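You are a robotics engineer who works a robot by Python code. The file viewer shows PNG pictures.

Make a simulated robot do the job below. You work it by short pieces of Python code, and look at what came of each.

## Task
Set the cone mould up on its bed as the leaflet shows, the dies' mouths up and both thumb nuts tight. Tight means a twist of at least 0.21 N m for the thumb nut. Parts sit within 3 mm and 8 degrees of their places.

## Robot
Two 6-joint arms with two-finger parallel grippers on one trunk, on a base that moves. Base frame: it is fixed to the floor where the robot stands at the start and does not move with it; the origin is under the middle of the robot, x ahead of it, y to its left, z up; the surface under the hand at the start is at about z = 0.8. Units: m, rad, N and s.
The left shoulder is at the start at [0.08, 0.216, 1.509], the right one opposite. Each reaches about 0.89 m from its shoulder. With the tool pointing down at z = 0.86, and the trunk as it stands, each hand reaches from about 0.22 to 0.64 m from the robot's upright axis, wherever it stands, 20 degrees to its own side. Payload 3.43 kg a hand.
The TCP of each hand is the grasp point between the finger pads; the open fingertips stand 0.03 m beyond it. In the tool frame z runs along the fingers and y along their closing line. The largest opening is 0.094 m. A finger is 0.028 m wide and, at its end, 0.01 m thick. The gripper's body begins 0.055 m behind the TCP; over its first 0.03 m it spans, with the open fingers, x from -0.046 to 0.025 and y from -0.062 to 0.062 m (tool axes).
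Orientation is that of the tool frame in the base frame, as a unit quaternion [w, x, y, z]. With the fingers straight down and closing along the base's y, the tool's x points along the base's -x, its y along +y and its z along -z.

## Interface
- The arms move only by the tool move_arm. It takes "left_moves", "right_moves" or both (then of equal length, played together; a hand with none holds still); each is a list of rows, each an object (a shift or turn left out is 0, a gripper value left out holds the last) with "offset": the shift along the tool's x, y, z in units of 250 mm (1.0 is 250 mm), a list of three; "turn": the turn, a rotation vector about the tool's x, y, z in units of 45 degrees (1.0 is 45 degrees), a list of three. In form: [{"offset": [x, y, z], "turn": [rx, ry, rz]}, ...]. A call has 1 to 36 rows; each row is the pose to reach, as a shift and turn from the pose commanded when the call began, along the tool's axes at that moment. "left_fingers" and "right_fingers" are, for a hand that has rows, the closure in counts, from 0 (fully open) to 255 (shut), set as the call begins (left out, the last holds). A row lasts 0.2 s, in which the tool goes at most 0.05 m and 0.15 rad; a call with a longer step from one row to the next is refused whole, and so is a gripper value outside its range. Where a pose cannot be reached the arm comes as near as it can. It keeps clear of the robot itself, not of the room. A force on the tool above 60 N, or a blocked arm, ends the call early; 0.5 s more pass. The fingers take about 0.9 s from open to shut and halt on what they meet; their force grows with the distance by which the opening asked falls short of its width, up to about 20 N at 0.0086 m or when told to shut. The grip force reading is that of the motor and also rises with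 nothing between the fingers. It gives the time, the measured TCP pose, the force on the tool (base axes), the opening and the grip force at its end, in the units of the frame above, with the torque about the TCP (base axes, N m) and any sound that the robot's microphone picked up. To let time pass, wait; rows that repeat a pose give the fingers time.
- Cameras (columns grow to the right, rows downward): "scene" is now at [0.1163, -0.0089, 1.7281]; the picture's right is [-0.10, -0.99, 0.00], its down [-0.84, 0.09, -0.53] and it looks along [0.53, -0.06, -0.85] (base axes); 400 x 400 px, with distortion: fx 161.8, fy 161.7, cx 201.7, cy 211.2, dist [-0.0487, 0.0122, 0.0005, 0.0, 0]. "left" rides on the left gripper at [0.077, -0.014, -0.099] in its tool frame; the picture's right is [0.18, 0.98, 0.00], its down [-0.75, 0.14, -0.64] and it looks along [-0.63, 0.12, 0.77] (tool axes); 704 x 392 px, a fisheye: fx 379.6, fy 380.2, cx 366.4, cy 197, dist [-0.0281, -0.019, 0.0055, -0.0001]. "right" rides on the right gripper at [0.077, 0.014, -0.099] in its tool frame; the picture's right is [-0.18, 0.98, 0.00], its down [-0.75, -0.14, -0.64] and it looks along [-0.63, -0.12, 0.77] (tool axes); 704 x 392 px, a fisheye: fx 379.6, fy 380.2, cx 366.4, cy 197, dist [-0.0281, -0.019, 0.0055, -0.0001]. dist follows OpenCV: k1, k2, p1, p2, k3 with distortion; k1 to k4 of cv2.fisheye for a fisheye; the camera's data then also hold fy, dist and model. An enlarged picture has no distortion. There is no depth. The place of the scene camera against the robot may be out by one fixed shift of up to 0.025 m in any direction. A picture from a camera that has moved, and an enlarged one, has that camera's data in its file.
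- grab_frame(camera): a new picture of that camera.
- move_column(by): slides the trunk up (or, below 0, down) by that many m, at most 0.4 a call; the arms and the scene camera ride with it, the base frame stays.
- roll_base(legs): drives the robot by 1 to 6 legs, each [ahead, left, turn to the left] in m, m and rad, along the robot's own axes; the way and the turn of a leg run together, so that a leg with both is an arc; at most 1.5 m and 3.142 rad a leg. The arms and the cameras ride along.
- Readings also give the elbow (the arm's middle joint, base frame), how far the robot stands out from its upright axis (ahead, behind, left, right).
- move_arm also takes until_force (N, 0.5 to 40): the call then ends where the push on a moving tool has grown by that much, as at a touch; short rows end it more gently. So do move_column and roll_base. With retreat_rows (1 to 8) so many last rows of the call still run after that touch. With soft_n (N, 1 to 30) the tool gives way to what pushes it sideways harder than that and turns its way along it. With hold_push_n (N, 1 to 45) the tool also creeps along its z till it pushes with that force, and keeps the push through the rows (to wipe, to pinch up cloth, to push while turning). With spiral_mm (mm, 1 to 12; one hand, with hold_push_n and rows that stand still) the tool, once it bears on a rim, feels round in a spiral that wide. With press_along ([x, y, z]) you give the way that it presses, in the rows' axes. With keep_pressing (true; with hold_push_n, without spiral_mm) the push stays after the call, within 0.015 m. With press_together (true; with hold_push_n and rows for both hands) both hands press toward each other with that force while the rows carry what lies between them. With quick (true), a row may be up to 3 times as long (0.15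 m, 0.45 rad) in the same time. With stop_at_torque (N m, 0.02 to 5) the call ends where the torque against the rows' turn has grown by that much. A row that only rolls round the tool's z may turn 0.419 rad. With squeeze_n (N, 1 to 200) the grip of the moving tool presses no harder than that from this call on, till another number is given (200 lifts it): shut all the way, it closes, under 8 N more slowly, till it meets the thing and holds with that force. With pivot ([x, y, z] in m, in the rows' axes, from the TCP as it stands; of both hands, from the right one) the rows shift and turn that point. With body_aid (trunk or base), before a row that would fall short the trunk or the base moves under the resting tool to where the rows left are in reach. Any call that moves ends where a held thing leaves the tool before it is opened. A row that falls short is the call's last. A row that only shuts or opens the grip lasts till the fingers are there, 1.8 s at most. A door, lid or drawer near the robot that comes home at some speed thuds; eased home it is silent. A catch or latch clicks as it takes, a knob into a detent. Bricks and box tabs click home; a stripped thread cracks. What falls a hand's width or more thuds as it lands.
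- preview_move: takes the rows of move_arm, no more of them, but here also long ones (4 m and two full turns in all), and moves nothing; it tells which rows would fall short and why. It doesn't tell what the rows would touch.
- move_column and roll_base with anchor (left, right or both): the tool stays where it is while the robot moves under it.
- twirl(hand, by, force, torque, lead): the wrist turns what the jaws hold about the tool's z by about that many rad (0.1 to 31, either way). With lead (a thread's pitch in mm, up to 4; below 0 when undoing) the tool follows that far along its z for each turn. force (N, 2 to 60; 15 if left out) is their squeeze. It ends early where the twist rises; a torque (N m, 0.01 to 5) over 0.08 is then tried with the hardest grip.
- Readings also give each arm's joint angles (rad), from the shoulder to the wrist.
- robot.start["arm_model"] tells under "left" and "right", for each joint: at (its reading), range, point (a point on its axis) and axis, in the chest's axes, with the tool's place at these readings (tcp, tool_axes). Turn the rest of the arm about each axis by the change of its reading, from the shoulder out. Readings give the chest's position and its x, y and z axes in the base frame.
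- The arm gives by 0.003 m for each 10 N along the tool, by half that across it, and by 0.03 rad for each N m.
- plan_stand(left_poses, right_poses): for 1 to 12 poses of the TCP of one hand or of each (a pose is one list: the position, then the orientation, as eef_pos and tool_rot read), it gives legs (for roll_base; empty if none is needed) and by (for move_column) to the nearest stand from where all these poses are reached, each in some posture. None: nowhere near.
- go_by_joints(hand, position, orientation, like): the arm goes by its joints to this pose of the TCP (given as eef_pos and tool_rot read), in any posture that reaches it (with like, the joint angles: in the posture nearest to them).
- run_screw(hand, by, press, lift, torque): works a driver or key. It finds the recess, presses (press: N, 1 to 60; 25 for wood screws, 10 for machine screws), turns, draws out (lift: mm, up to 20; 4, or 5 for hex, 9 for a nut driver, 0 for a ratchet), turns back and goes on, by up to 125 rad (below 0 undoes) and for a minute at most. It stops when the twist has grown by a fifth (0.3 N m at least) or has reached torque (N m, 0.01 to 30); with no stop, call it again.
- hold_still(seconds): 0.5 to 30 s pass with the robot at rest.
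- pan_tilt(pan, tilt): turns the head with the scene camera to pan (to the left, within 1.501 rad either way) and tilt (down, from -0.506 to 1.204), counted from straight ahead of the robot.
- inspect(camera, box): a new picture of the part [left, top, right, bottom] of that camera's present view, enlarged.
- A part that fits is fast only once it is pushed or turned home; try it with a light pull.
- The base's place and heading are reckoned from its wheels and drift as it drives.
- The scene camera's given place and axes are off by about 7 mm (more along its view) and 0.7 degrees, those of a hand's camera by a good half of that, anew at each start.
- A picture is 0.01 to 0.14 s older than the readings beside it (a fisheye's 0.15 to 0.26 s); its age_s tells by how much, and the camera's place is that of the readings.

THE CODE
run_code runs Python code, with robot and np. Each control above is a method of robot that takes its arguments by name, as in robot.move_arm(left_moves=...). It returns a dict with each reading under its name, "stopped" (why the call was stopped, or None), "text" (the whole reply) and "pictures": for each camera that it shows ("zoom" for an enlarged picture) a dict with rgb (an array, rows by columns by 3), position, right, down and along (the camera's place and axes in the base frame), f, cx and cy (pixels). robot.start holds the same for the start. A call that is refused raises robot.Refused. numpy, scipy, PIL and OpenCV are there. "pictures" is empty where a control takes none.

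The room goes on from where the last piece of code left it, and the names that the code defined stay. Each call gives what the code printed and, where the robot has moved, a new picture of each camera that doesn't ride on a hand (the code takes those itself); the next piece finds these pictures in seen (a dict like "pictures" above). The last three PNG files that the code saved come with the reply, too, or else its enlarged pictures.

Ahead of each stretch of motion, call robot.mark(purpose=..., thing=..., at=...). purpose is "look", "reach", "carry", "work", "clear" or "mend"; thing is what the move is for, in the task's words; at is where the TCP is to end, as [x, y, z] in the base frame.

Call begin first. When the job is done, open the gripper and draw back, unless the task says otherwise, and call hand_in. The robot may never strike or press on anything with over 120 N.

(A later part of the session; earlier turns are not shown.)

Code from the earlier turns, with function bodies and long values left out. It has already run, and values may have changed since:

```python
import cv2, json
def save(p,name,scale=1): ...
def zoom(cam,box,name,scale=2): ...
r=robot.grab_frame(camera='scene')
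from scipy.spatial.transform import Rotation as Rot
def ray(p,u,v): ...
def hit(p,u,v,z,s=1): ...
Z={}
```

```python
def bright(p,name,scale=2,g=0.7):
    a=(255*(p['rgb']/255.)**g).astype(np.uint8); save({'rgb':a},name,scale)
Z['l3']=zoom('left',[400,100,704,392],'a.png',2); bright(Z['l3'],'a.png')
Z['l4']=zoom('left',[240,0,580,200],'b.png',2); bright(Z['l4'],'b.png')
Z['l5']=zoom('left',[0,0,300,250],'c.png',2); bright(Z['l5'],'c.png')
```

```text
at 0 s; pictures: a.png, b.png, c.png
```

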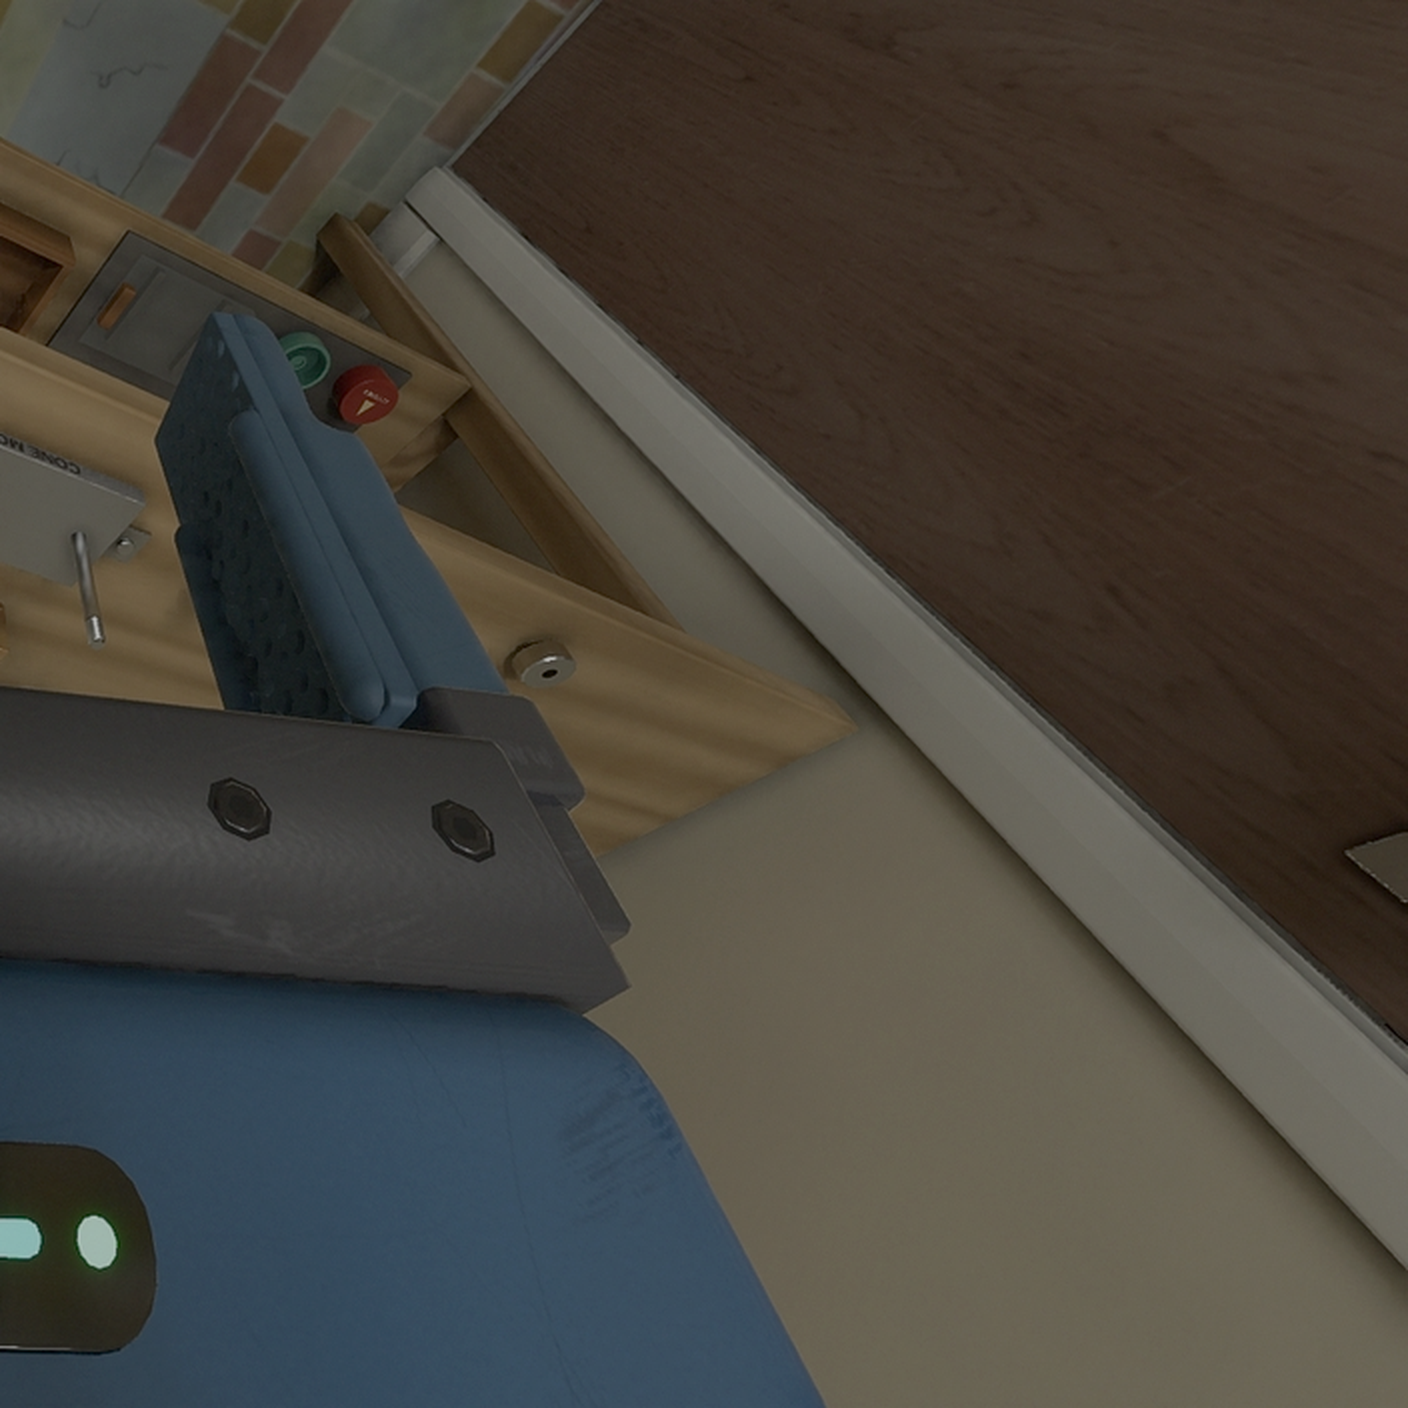

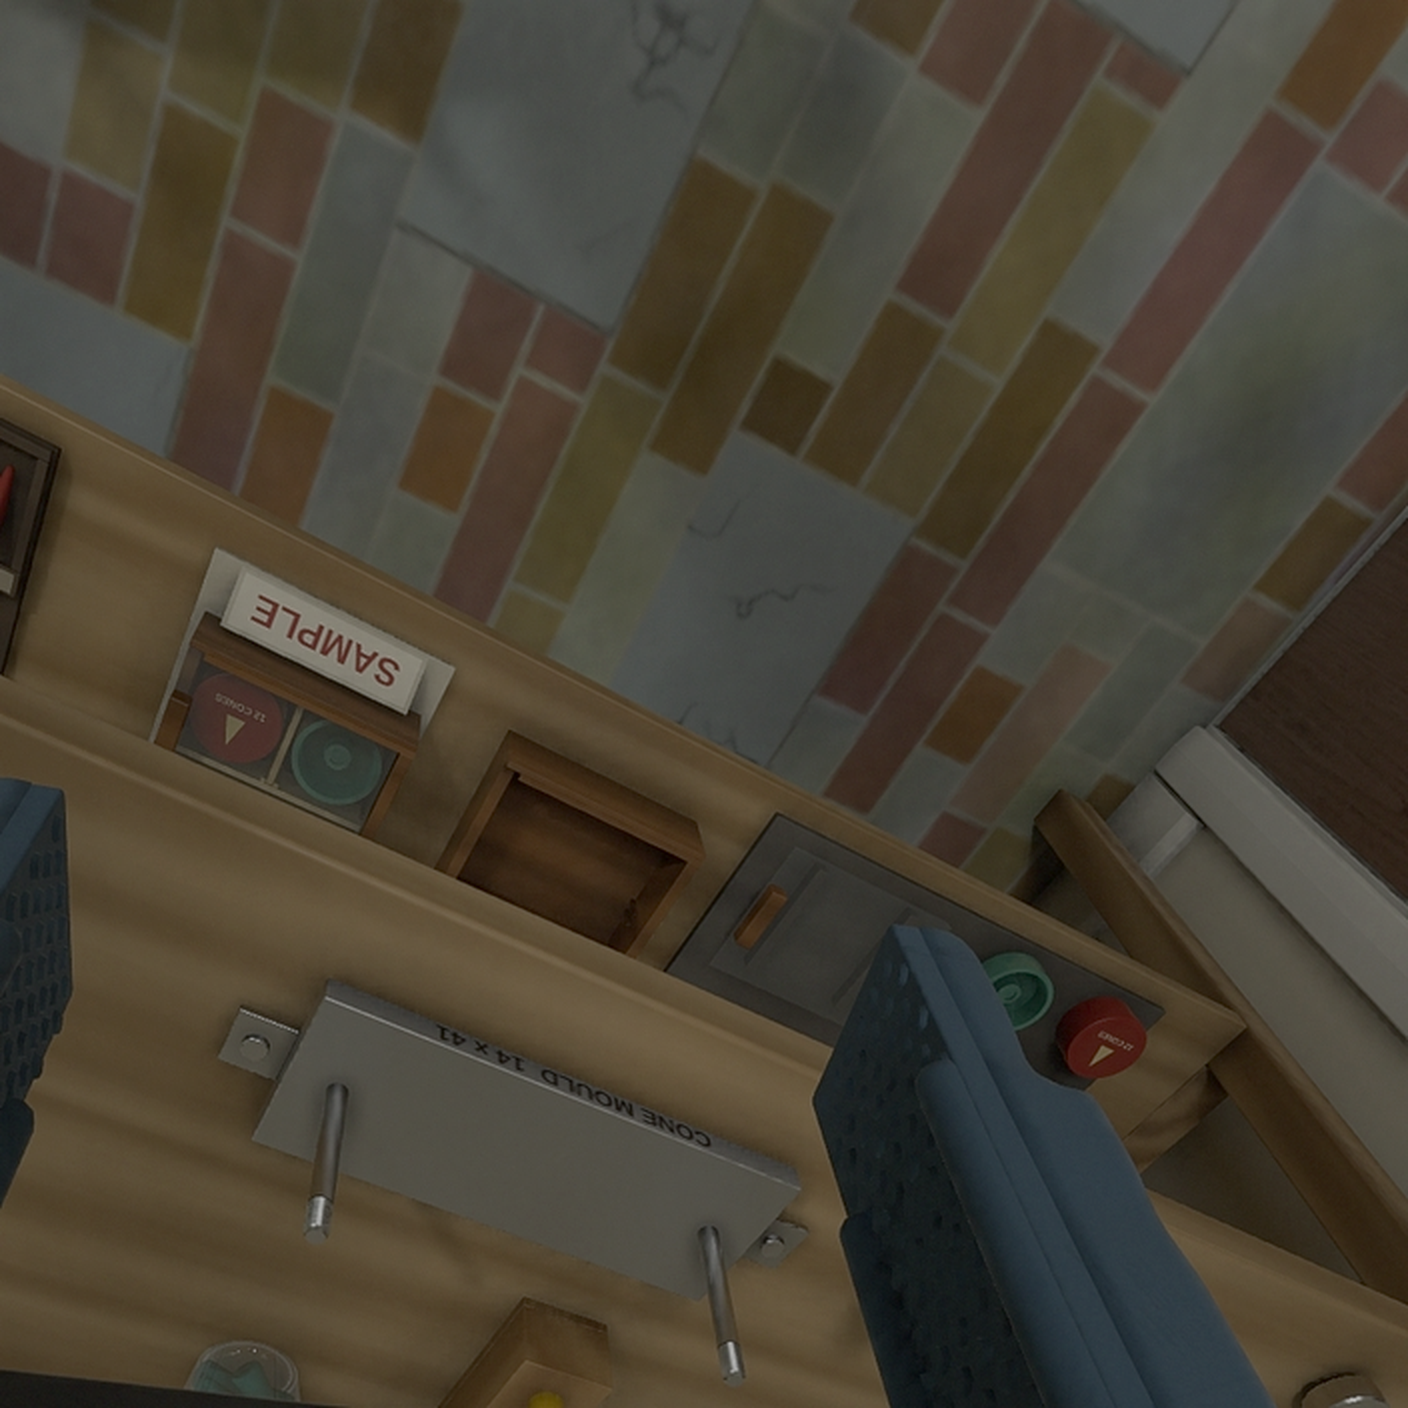

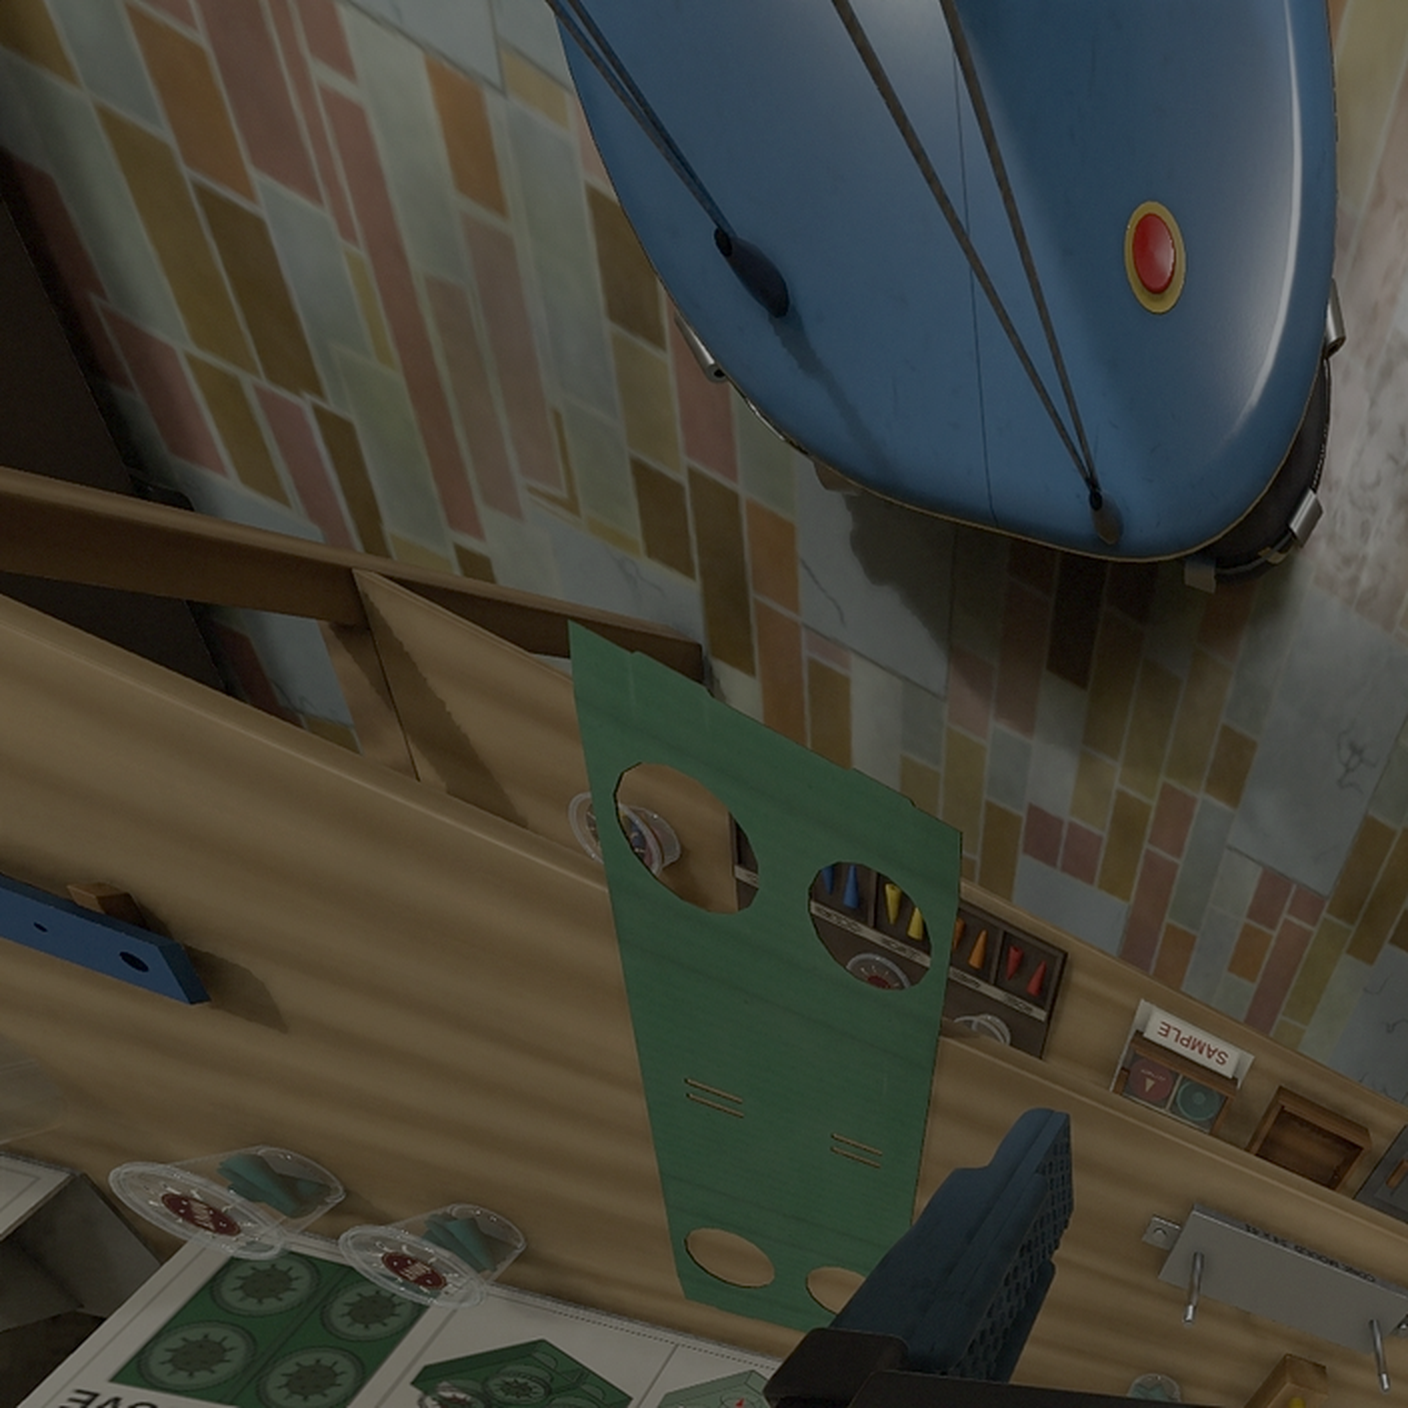

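```python
Z['r4']=zoom('right',[620,0,704,200],'a.png',2); bright(Z['r4'],'a.png')
def tri(*obs):
    A=np.zeros((3,3)); b=np.zeros(3); L=[]
    for (p,u,v,s) in obs:
        o,d=ray(p,(u+.5)/s-.5,(v+.5)/s-.5); M=np.eye(3)-np.outer(d,d); A+=M; b+=M@o; L.append((M,o))
    x=np.linalg.solve(A,b); return x.round(4),[round(float(np.linalg.norm(M@(x-o))),4) for M,o in L]
print('stud R base',tri((Z['l2'],861,874,3),(Z['l4'],337,1091,2)))
print('stud R tip',tri((Z['l2'],805,779,3),(Z['l4'],316,1233,2)))
print('stud L tip',tri((Z['l2'],401,713,3),(Z['l4'],735,1377,2)))
print('bed corner',tri((Z['l2'],883,962,3),(Z['l4'],329,995,2)),tri((Z['l2'],944,803,3),(Z['l4'],252,1139,2)))
print('nut',tri((Z['l1'],558,836,3),(Z['l3'],549,673,2)))
print('table corner',tri((Z['l1'],-60,845,3),(Z['l3'],858,728,2)))
print('brass top',tri((Z['r1'],547,451,3),(Z['r3'],625,1265,2)))
print('cone tip',tri((Z['r1'],533,858,3),(Z['r3'],400,898,2)))
for n,a in dict(blockA=(Z['l1'],514,594,.83),block2=(Z['l1'],581,606,.83),block3=(Z['l1'],647,618,.83),block4=(Z['l1'],712,630,.83),blk1=(Z['l2'],276,339,.85),blk2=(Z['r2'],693,603,.85),
   glassL=(Z['r1'],238,560,.8),glassF=(Z['r1'],440,735,.8),pin1=(Z['l2'],594,552,.85),pin4=(Z['l2'],715,313,.85),wall=(Z['l1'],300,400,.8),leafL=(Z['l1'],797,262,.8),leafR=(Z['l2'],816,297,.8)).items():
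    print(n,hit(*a,s=3).round(4))
print('bar',hit(Z['r3'],588,896,.82,2),hit(Z['r3'],953,961,.82,2))
```

```text
stud R base (array([0.6621, 0.2885, 0.8023]), [0.0036, 0.0036])
stud R tip (array([0.6633, 0.2886, 0.8711]), [0.0031, 0.0031])
stud L tip (array([0.7175, 0.4441, 0.8595]), [0.0004, 0.0004])
bed corner (array([0.6279, 0.2808, 0.7939]), [0.0038, 0.0038]) (array([0.692, 0.26 , 0.8  ]), [0.0033, 0.0033])
nut (array([0.7599, 0.7462, 0.8081]), [0.0053, 0.0053])
table corner (array([0.7845, 0.9946, 0.8017]), [0.0056, 0.0056])
brass top (array([ 0.6387, -0.5085,  0.8734]), [0.0058, 0.0058])
cone tip (array([ 0.4849, -0.4533,  0.8663]), [0.004, 0.004])
blockA [0.8722 0.7777 0.83  ]
block2 [0.863  0.7484 0.83  ]
block3 [0.8539 0.7198 0.83  ]
block4 [0.8448 0.6917 0.83  ]
blk1 [0.9122 0.528  0.85  ]
blk2 [ 0.4616 -0.7371  0.85  ]
glassL [ 0.6534 -0.4189  0.8   ]
glassF [ 0.5701 -0.4731  0.8   ]
pin1 [0.7913 0.3874 0.85  ]
pin4 [0.9076 0.3531 0.85  ]
wall [1.0193 0.9315 0.8   ]
leafL [1.0822 0.731  0.8   ]
leafR [0.9572 0.3313 0.8   ]
bar [ 0.48944718 -0.41991829  0.82      ] [ 0.54154156 -0.27287279  0.82      ]
at 0 s; pictures: a.png
```

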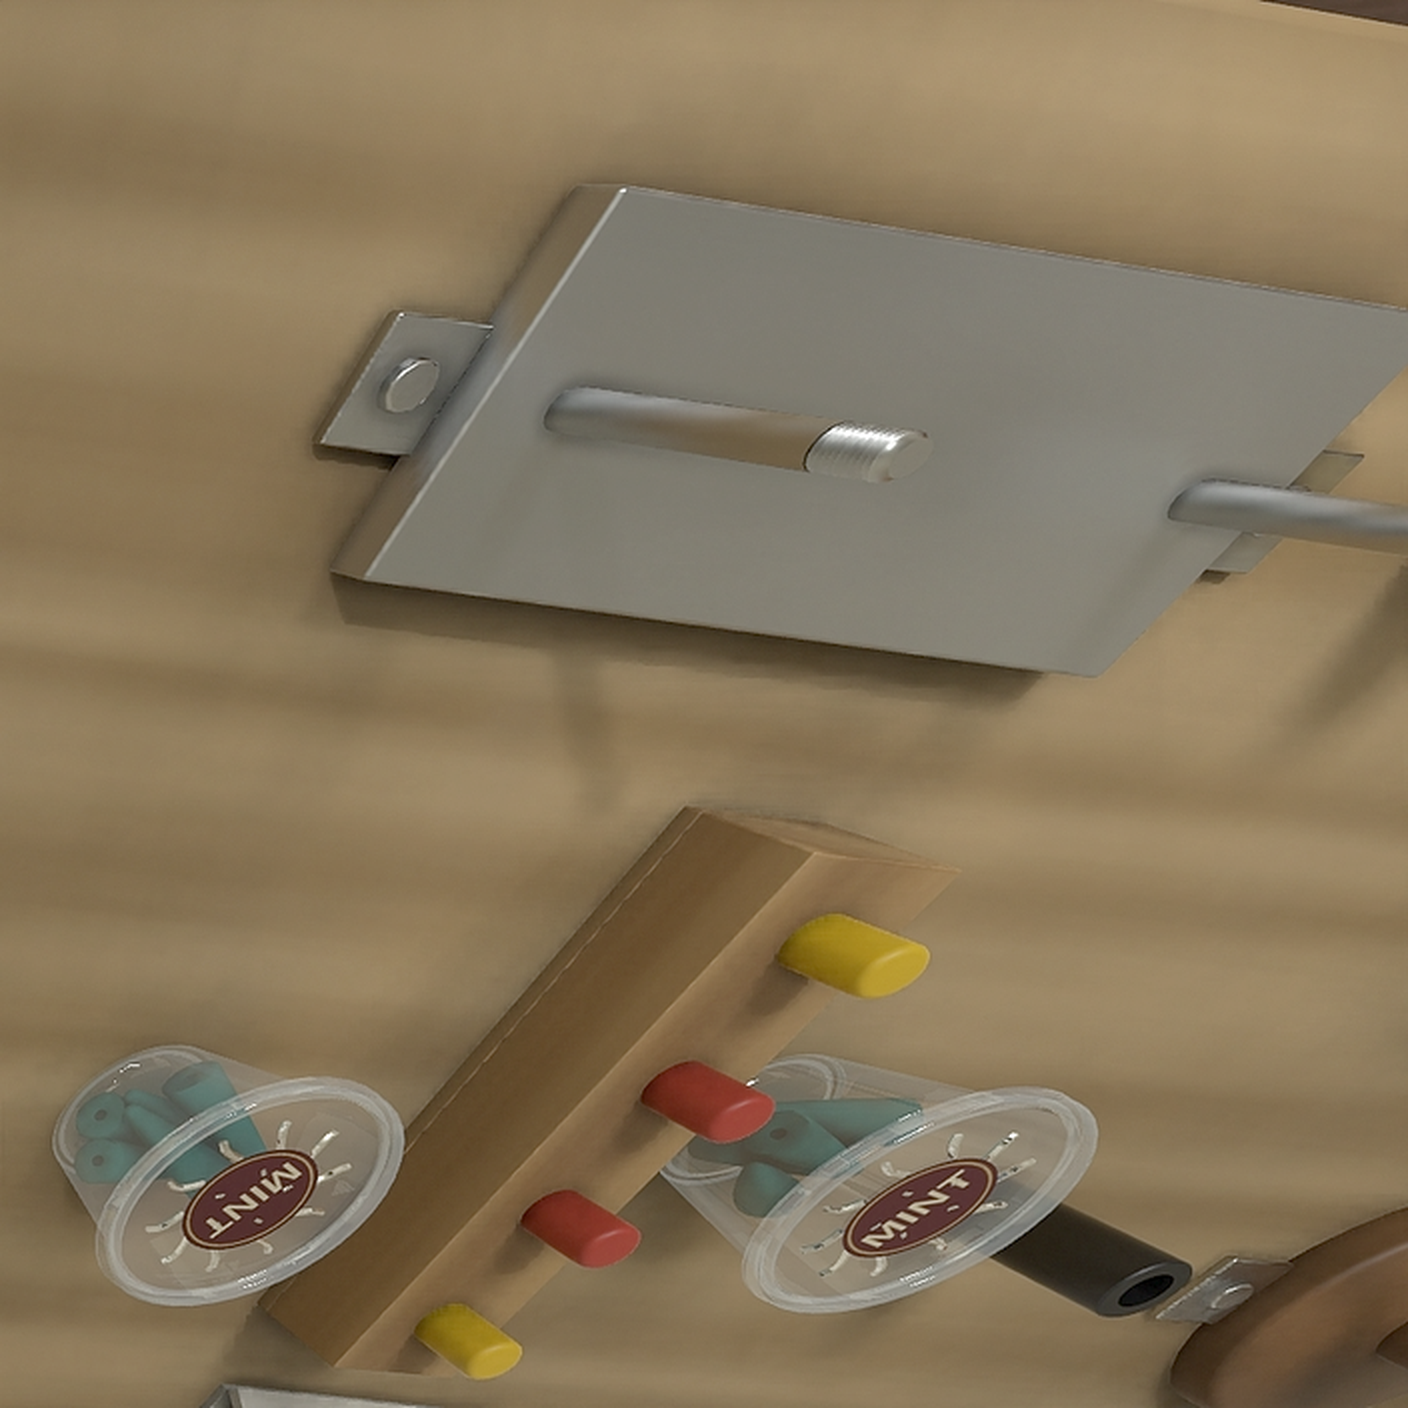

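```python
Z['r5']=zoom('right',[680,0,704,300],'a.png',2); bright(Z['r5'],'a.png')
print(Z['r5']['f'])
try:
    Z['r6']=zoom('right',[700,40,860,200],'b.png',2); bright(Z['r6'],'b.png')
except Exception as e: print(e)
print('stud R tip',tri((Z['r4'],905,455,2),(Z['l4'],316,1233,2)))
print('bed corner',tri((Z['r4'],625,190,2),(Z['l4'],329,995,2)),tri((Z['r4'],368,577,2),(Z['l4'],252,1139,2)))
```

```text
512.6
860 is not a number from 0 to 704
stud R tip (array([0.6464, 0.2862, 0.8821]), [0.0017, 0.0017])
bed corner (array([0.609 , 0.2791, 0.8114]), [0.0021, 0.0021]) (array([0.6752, 0.2588, 0.8117]), [0.002, 0.002])
at 0 s; pictures: a.png
```

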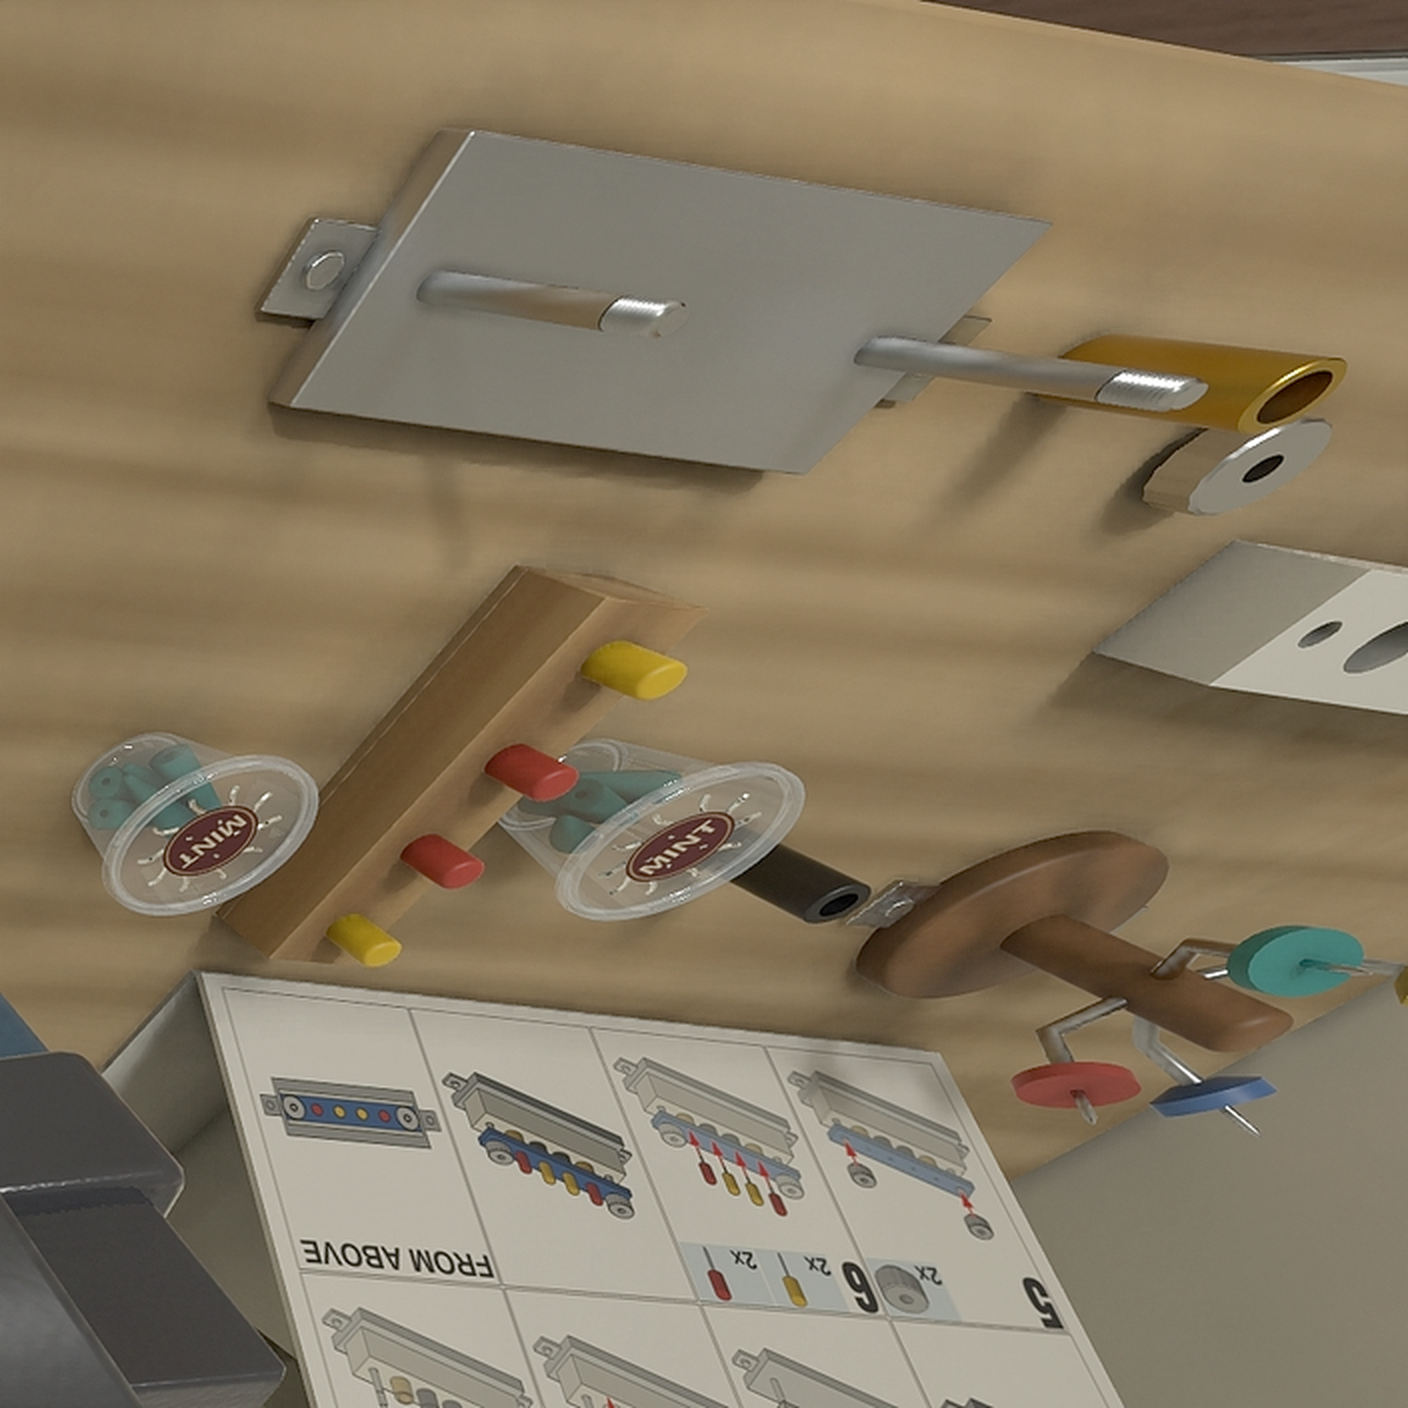

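```python
Z['r7']=zoom('right',[0,50,70,230],'a.png',2); bright(Z['r7'],'a.png',g=0.9)
Z['r8']=zoom('right',[20,100,90,170],'b.png',2); bright(Z['r8'],'b.png',g=0.9)
S0=robot.grab_frame(camera='scene')['pictures']['scene']; print({k:v for k,v in S0.items() if k!='rgb'})
for z in (0.0,0.2,0.3): print('base front',hit(S0,610,873,z,3))
print('card',hit(S0,511,758,.8,3),hit(S0,584,768,.8,3))
```

```text
{'position': array([ 0.1163, -0.0089,  1.7281]), 'right': array([-1.043e-01, -9.945e-01,  1.000e-04]), 'down': array([-0.8447,  0.0886, -0.5279]), 'along': array([ 0.525 , -0.0551, -0.8493]), 'f': 161.8, 'cx': 201.7, 'cy': 211.2, 'fy': 161.7, 'dist': array([-0.0487,  0.0122,  0.0005,  0.    ,  0.    ]), 'model': 'radial', 'age_s': 0.025}
base front [ 0.27894586 -0.03870793  0.        ]
base front [ 0.26012219 -0.03525814  0.2       ]
base front [ 0.25071036 -0.03353324  0.3       ]
card [0.42719343 0.14508892 0.8       ] [0.39306665 0.00488853 0.8       ]
at 0 s; pictures: a.png, b.png
```

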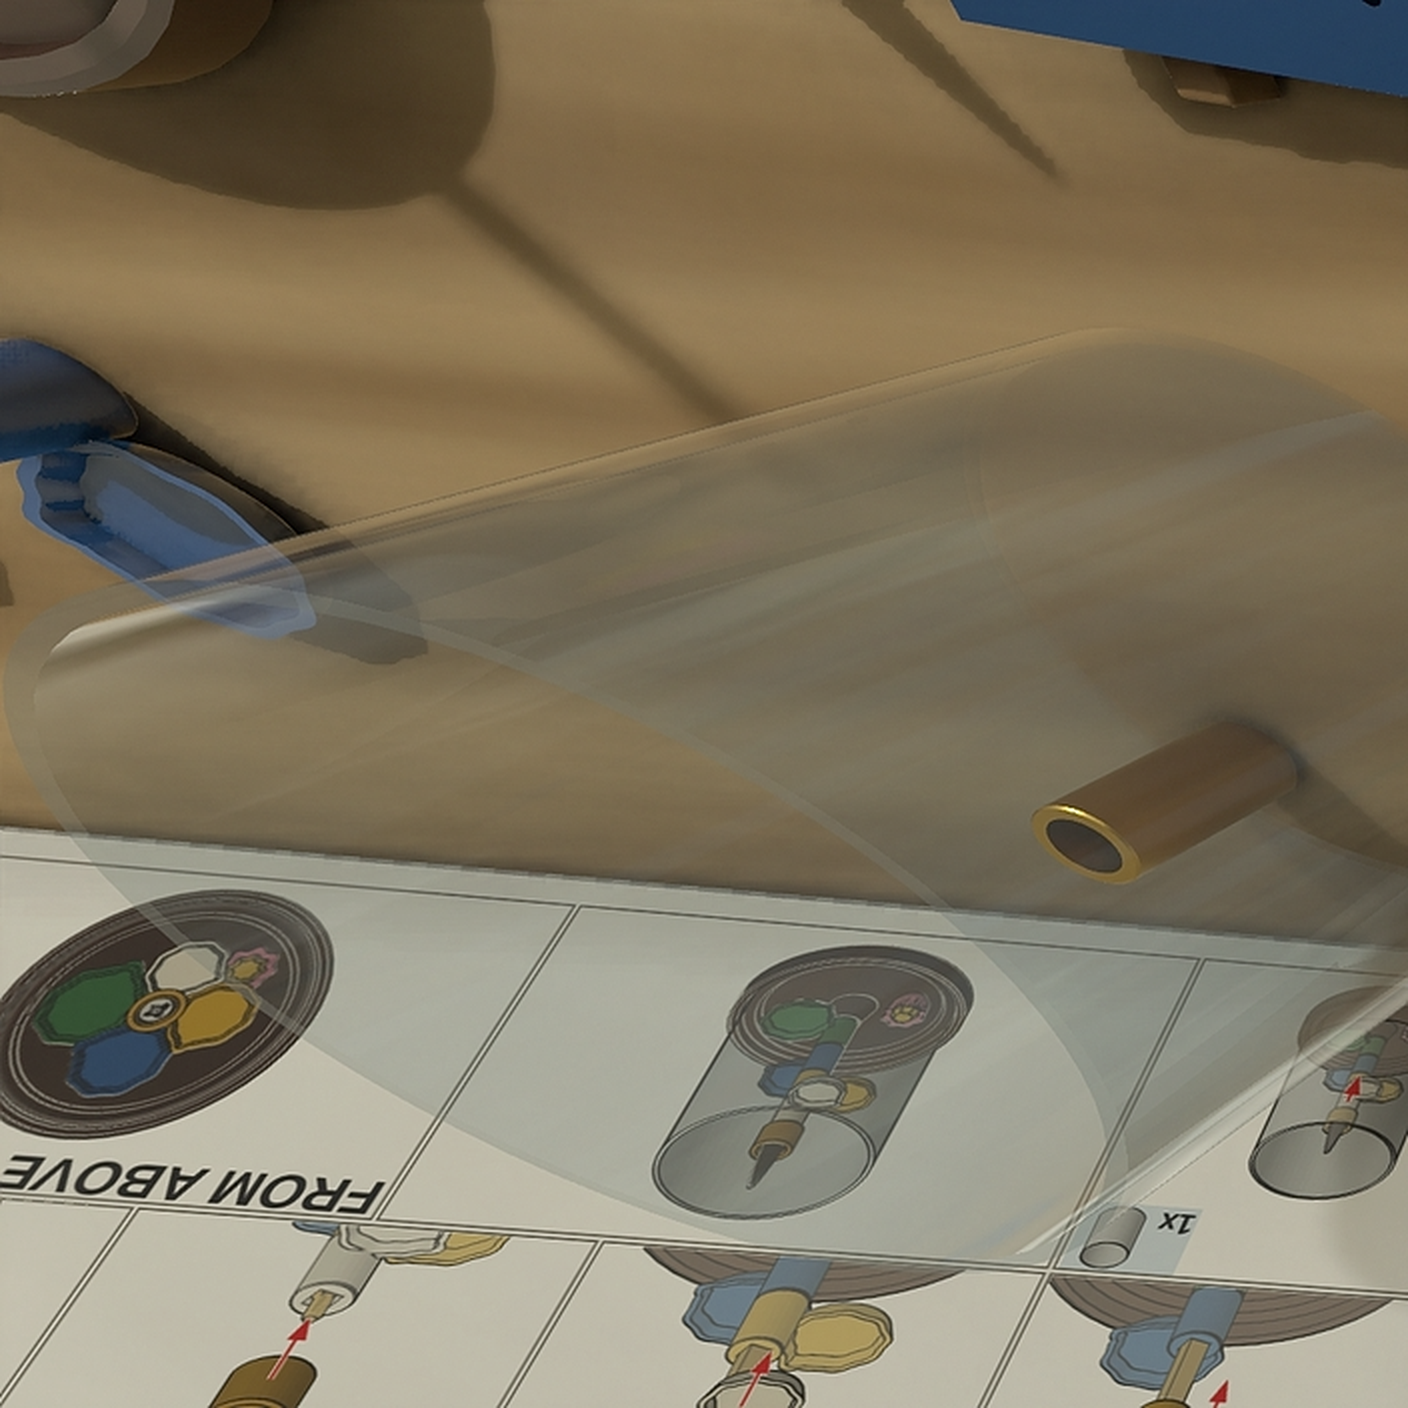

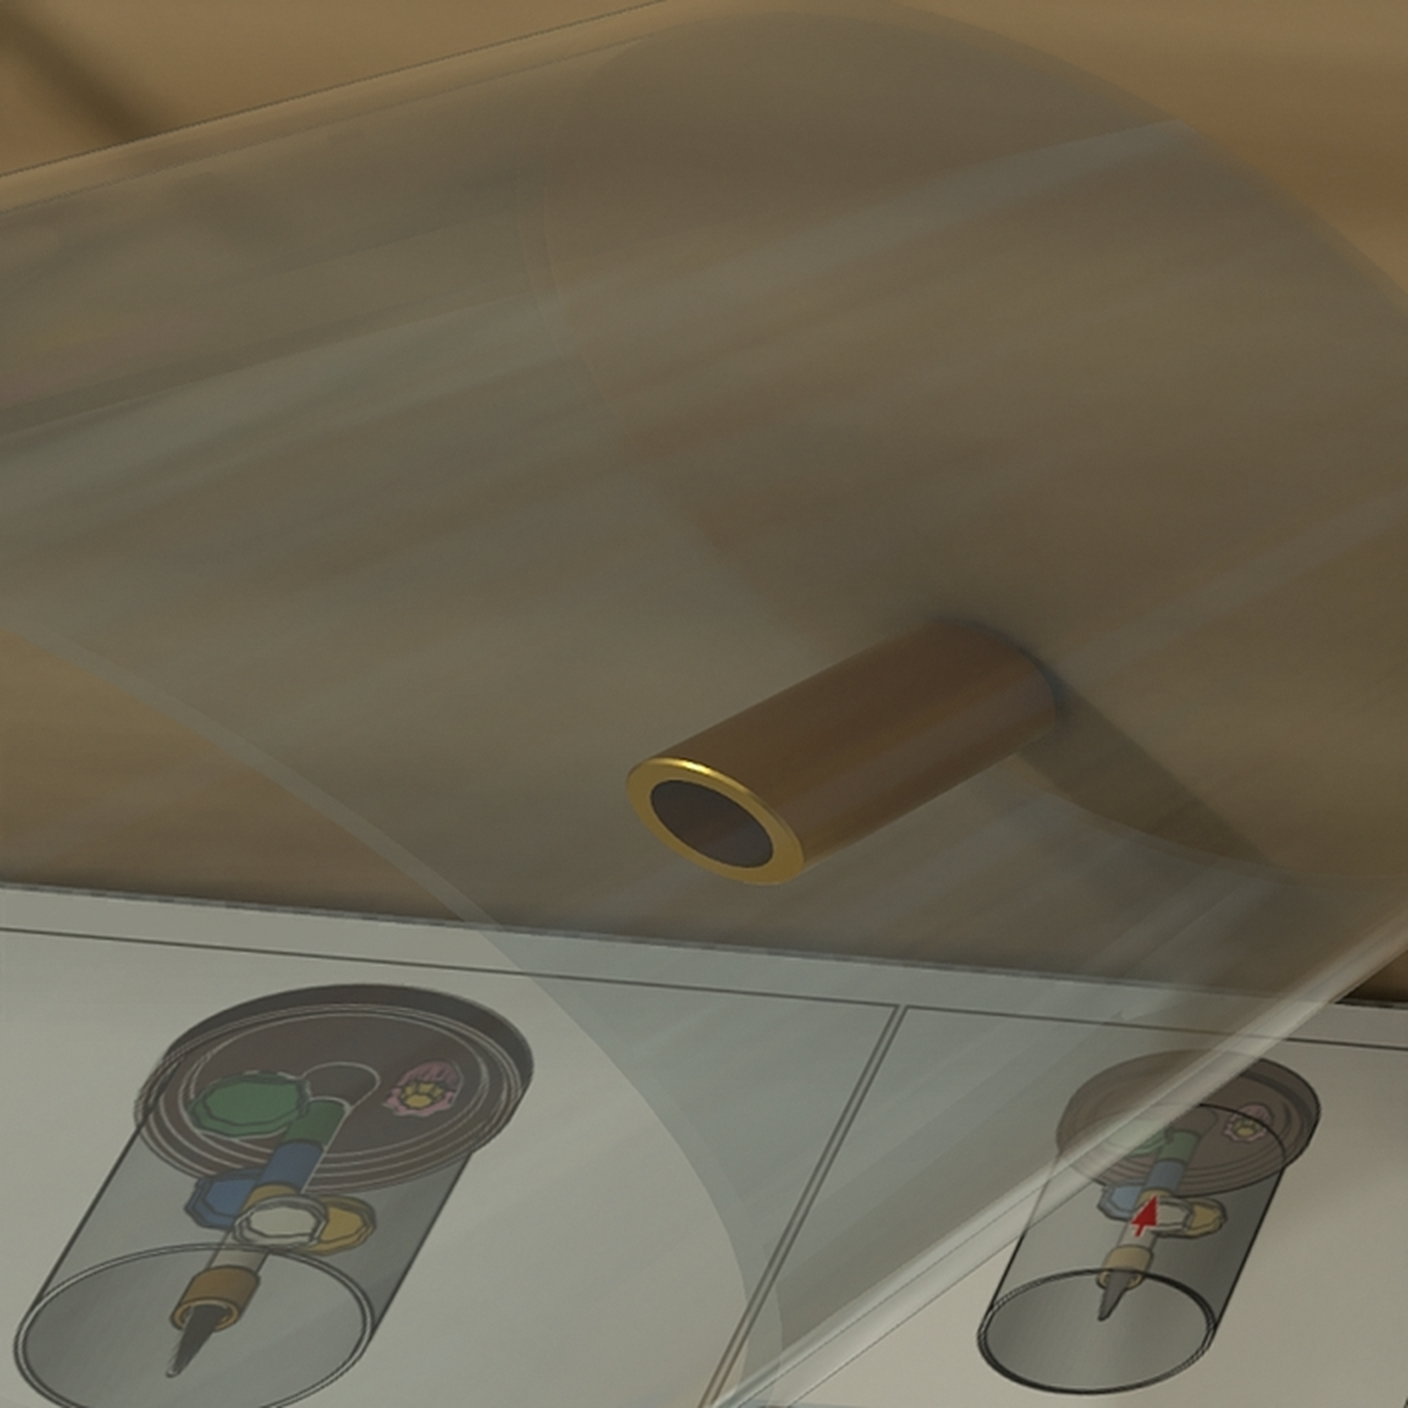

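```python
from scipy.optimize import least_squares
np.set_printoptions(precision=4,suppress=True,linewidth=160)
def circ(P):
    P=np.array(P)[:,:2]; A=np.c_[2*P,np.ones(len(P))]; s=np.linalg.lstsq(A,(P**2).sum(1),rcond=None)[0]
    r=np.sqrt(s[2]+s[0]**2+s[1]**2); return s[:2],round(r,5),round(np.std(np.linalg.norm(P-s[:2],axis=1)),5)
bp=[(530,230),(600,400),(700,530),(1100,820),(1300,875),(1400,295),(1200,125),(1000,25)]
print('base',circ([hit(Z['r8'],u,v,.8,2) for u,v in bp]))
tp=[(3,680),(60,835),(260,1005),(450,1125),(700,1222),(1128,1170),(1050,1020),(900,868),(700,738),(500,645),(300,590)]
for z in (.94,.95,.96,.97,.98): print(z,circ([hit(Z['r7'],u,v,z,2) for u,v in tp]))
print('die base',hit(Z['r8'],980,685,.8,2))
for z in(.85,.855,.86): print(z,circ([hit(Z['r8'],u,v,z,2) for u,v in [(626,788),(665,757),(740,778),(803,855),(765,885),(690,863)]]))

AM=robot.start['arm_model']
def fk(h,q):
    m=AM[h]; R=np.eye(3); t=np.zeros(3); pts=[]
    for i in range(7):
        a=np.array(m['axis'][i]); p=np.array(m['point'][i]); pts.append(R@p+t)
        if not a.any(): continue
        Ri=Rot.from_rotvec(a/np.linalg.norm(a)*(q[i]-m['at'][i])).as_matrix()
        t=R@(p-Ri@p)+t; R=R@Ri
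    return R@np.array(m['tcp'])+t, R@np.array(m['tool_axes']).T, pts
def Rdown(yaw): # yaw: heading of tool -x
    return Rot.from_euler('z',yaw).as_matrix()@np.diag([-1.,1,-1])
def ik(h,p,R,q0=None):
    m=AM[h]; idx=[0,1,3,4,5,6]; lo=np.array(m['range'])[idx,0]; hi=np.array(m['range'])[idx,1]
    q=np.array(m['at'] if q0 is None else q0,float)
    def f(x):
        q[idx]=x; P,RR,_=fk(h,q); return np.r_[P-p,0.2*Rot.from_matrix(RR@R.T).as_rotvec()]
    s=least_squares(f,np.clip(q[idx],lo+1e-3,hi-1e-3),bounds=(lo,hi)); q[idx]=s.x
    return q,np.linalg.norm(s.fun)
for dz in (0,.1,.15,.2,.25,.3):
    out=[]
    for z in (.83,.9,1.0,1.08):
        ok=[d for d in np.arange(.1,.72,.02) if ik('left',np.array([.08+d,.216,z-1.508+dz]),Rdown(0))[1]<1e-3]
        out.append((z,round(min(ok),2),round(max(ok),2)) if ok else None)
    print(dz,[tuple(map(float,o)) if o else None for o in out])
```

```text
base (array([ 0.6178, -0.4927]), np.float64(0.06889), np.float64(0.00071))
0.94 (array([ 0.6221, -0.5186]), np.float64(0.07391), np.float64(0.00092))
0.95 (array([ 0.6189, -0.5001]), np.float64(0.07096), np.float64(0.00088))
0.96 (array([ 0.6156, -0.4817]), np.float64(0.06801), np.float64(0.00085))
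0.97 (array([ 0.6124, -0.4632]), np.float64(0.06506), np.float64(0.00081))
0.98 (array([ 0.6092, -0.4448]), np.float64(0.06212), np.float64(0.00077))
die base [ 0.6428 -0.5406  0.8   ]
0.85 (array([ 0.6412, -0.5351]), np.float64(0.01066), np.float64(0.00044))
0.855 (array([ 0.6397, -0.5281]), np.float64(0.01051), np.float64(0.00043))
0.86 (array([ 0.6382, -0.5211]), np.float64(0.01035), np.float64(0.00043))
0 [(0.83, 0.1, 0.48), (0.9, 0.1, 0.54), (1.0, 0.1, 0.6), (1.08, 0.48, 0.64)]
0.1 [(0.83, 0.1, 0.56), (0.9, 0.1, 0.6), (1.0, 0.52, 0.64), (1.08, 0.6, 0.66)]
0.15 [(0.83, 0.1, 0.6), (0.9, 0.1, 0.62), (1.0, 0.58, 0.66), (1.08, 0.64, 0.68)]
0.2 [(0.83, 0.1, 0.62), (0.9, 0.52, 0.64), (1.0, 0.62, 0.66), (1.08, 0.66, 0.68)]
0.25 [(0.83, 0.48, 0.64), (0.9, 0.58, 0.66), (1.0, 0.64, 0.68), (1.08, 0.66, 0.68)]
0.3 [(0.83, 0.56, 0.66), (0.9, 0.62, 0.66), (1.0, 0.66, 0.68), (1.08, 0.68, 0.68)]
at 0 s; pictures: none, as the robot has not moved
```

```python
A0=-0.30; U=np.array([np.cos(A0),np.sin(A0),0]); V=np.array([-np.sin(A0),np.cos(A0),0]); ZZ=np.array([0,0,1.])
def uv(p): return np.array([p[:2]@U[:2],p[:2]@V[:2],p[2] if len(p)>2 else 0])
def W(u,v,z): return u*U+v*V+z*ZZ
x,e=tri((S0,497,723,3),(Z['l4'],325,640,2)); print('sample',uv(x),e)
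print('shelf edge',uv(hit(Z['l4'],1245,1025,x[2]-.02,2)),uv(hit(Z['l4'],0,378,x[2]-.02,2)))
print('table edge',uv(hit(Z['l4'],0,675,.79,2)),uv(hit(Z['l4'],820,1045,.79,2)),uv(hit(Z['l3'],858,728,.8,2)))
for z in (1.05,1.07,1.09):
    print(z,[uv(hit(S0,a,b,z,3)) for a,b in [(263,412),(428,430),(573,440),(774,462),(808,468),(1023,495)]])
print([uv(hit(S0,a,b,.8,3)) for a,b in [(436,558),(752,602),(962,629)]])
print('leaflet3 foot',uv(hit(Z['r7'],0,828,.8,2)),uv(hit(Z['r7'],1400,948,.8,2)))
st=robot.start
print({k:st[k] for k in ['left_eef_pos','left_tool_rot','right_eef_pos','right_tool_rot','left_joint angles']})
for n,a in dict(brass1=(1295,396,.846),nut1=(1262,468,.815),blockR=(1320,634,.835),blk1=(838,903,.846),pin1=(660,680,.85),pin4=(383,952,.85),studR=(670,318,.88),studL=(1188,393,.88)).items():
    print(n,uv(hit(Z['r5'],*a,2)))
```

```text
sample [0.5379 0.4202 0.4521] [0.0092, 0.0092]
shelf edge [0.4804 1.095  0.4321] [0.492  0.2264 0.4321]
table edge [0.4577 0.3246 0.79  ] [0.454  0.6149 0.79  ] [0.4504 1.184  0.8   ]
1.05 [array([0.9858, 1.0392, 1.05  ]), array([0.9867, 0.6118, 1.05  ]), array([1.0114, 0.2783, 1.05  ]), array([ 1.0252, -0.1608,  1.05  ]), array([ 1.0209, -0.2327,  1.05  ]), array([ 1.0342, -0.68  ,  1.05  ])]
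1.07 [array([0.9601, 1.0093, 1.07  ]), array([0.9609, 0.5945, 1.07  ]), array([0.9849, 0.2709, 1.07  ]), array([ 0.9983, -0.1553,  1.07  ]), array([ 0.9941, -0.2251,  1.07  ]), array([ 1.007 , -0.6592,  1.07  ])]
1.09 [array([0.9344, 0.9794, 1.09  ]), array([0.9352, 0.5772, 1.09  ]), array([0.9584, 0.2635, 1.09  ]), array([ 0.9714, -0.1498,  1.09  ]), array([ 0.9673, -0.2175,  1.09  ]), array([ 0.9799, -0.6384,  1.09  ])]
[array([0.8193, 0.6019, 0.8   ]), array([ 0.8356, -0.1824,  0.8   ]), array([ 0.8557, -0.6702,  0.8   ])]
leaflet3 foot [ 0.8344 -0.6713  0.8   ] [ 0.8301 -0.3174  0.8   ]
{'left_eef_pos': [0.4539, 0.3041, 1.0508], 'left_tool_rot': [0.0, 0.0, 1.0, 0.0], 'right_eef_pos': [0.6194, -0.0709, 1.0901], 'right_tool_rot': [0.0, -0.001, 1.0, 0.0], 'left_joint angles': [0.23, 0.12, 0.0, 1.89, 0.0, -2.011, -0.23]}
brass1 [0.5276 0.7063 0.846 ]
nut1 [0.5465 0.7787 0.815 ]
blockR [0.5892 0.8356 0.835 ]
blk1 [0.7062 0.773  0.846 ]
pin1 [0.6275 0.6005 0.85  ]
pin4 [0.7494 0.6023 0.85  ]
studR [0.5319 0.4645 0.88  ]
studL [0.531  0.6179 0.88  ]
at 0 s; pictures: none, as the robot has not moved
```

```python
ST=dict(robot.start); LOG=[]
def upd(r,show=True):
    ST.update({k:v for k,v in r.items() if k not in('pictures',)}); LOG.append({k:v for k,v in r.items() if k!='pictures'})
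    return r
def pose(h):
    q=ST[h+'_tool_rot']; return np.array(ST[h+'_eef_pos'],float),Rot.from_quat([q[1],q[2],q[3],q[0]]).as_matrix()
def leg_to(xy,th):
    x,y,h=ST['robot x, y, heading']; d=np.array(xy[:2])-[x,y]; c,s=np.cos(h),np.sin(h); d=np.array([c*d[0]+s*d[1],-s*d[0]+c*d[1]]); t=th-h
    if abs(t)>1e-4: d=np.linalg.solve(np.array([[np.sin(t),-(1-np.cos(t))],[1-np.cos(t),np.sin(t)]])/t,d)
    return [float(d[0]),float(d[1]),float(t)]
robot.mark(purpose='reach',thing='mould block',at=W(.604,.784,1.05).tolist())
r=upd(robot.roll_base(legs=[leg_to(W(.15,.48,0),A0)])); print(r['text'])
Z['s1']=zoom('scene',[90,150,250,310],'a.png',3)
L1=robot.grab_frame(camera='left')['pictures']['left']; bright(L1,'b.png')
R1=robot.grab_frame(camera='right')['pictures']['right']; bright(R1,'c.png')
```

```text
t: 3.2
left_eef_pos: [0.8086, 0.5727, 1.0512]
left_tool_rot: [0.001, 0.146, 0.989, 0.002]
left_contact_force: [-0.3, 0.1, 0.4]
left_torque: [0.01, -0.02, 0.02]
left_opening: 0.0938
left_grip_force: 0.2
left_joint angles: [0.23, 0.12, 0.0, 1.89, 0.0, -2.011, -0.23]
left_elbow: [0.5077, 0.5947, 1.1515]
right_eef_pos: [0.86, 0.1683, 1.092]
right_tool_rot: [0.001, 0.145, 0.989, -0.001]
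right_contact_force: [-0.8, 0.6, -0.1]
right_torque: [0.01, 0.0, 0.02]
right_opening: 0.094
right_grip_force: 0.0
right_joint angles: [-0.262, 0.632, 0.0, 1.239, 0.0, -1.869, 0.26]
right_elbow: [0.5423, 0.18, 1.2355]
trunk travel left (down, up): [-0.84, 0.0]
robot x, y, heading: [0.2881, 0.4175, -0.3]
stands out: [0.665, 0.383, 0.369, 0.375]
chest position: [0.2867, 0.4145, 1.509]
chest axes: [[0.9571, -0.2898, 0.001], [0.2898, 0.9571, 0.0014], [-0.0013, -0.0011, 1.0]]
head pan, tilt: [-0.105, 1.014]
at 3 s; pictures: scene, a.png, b.png, c.png
```

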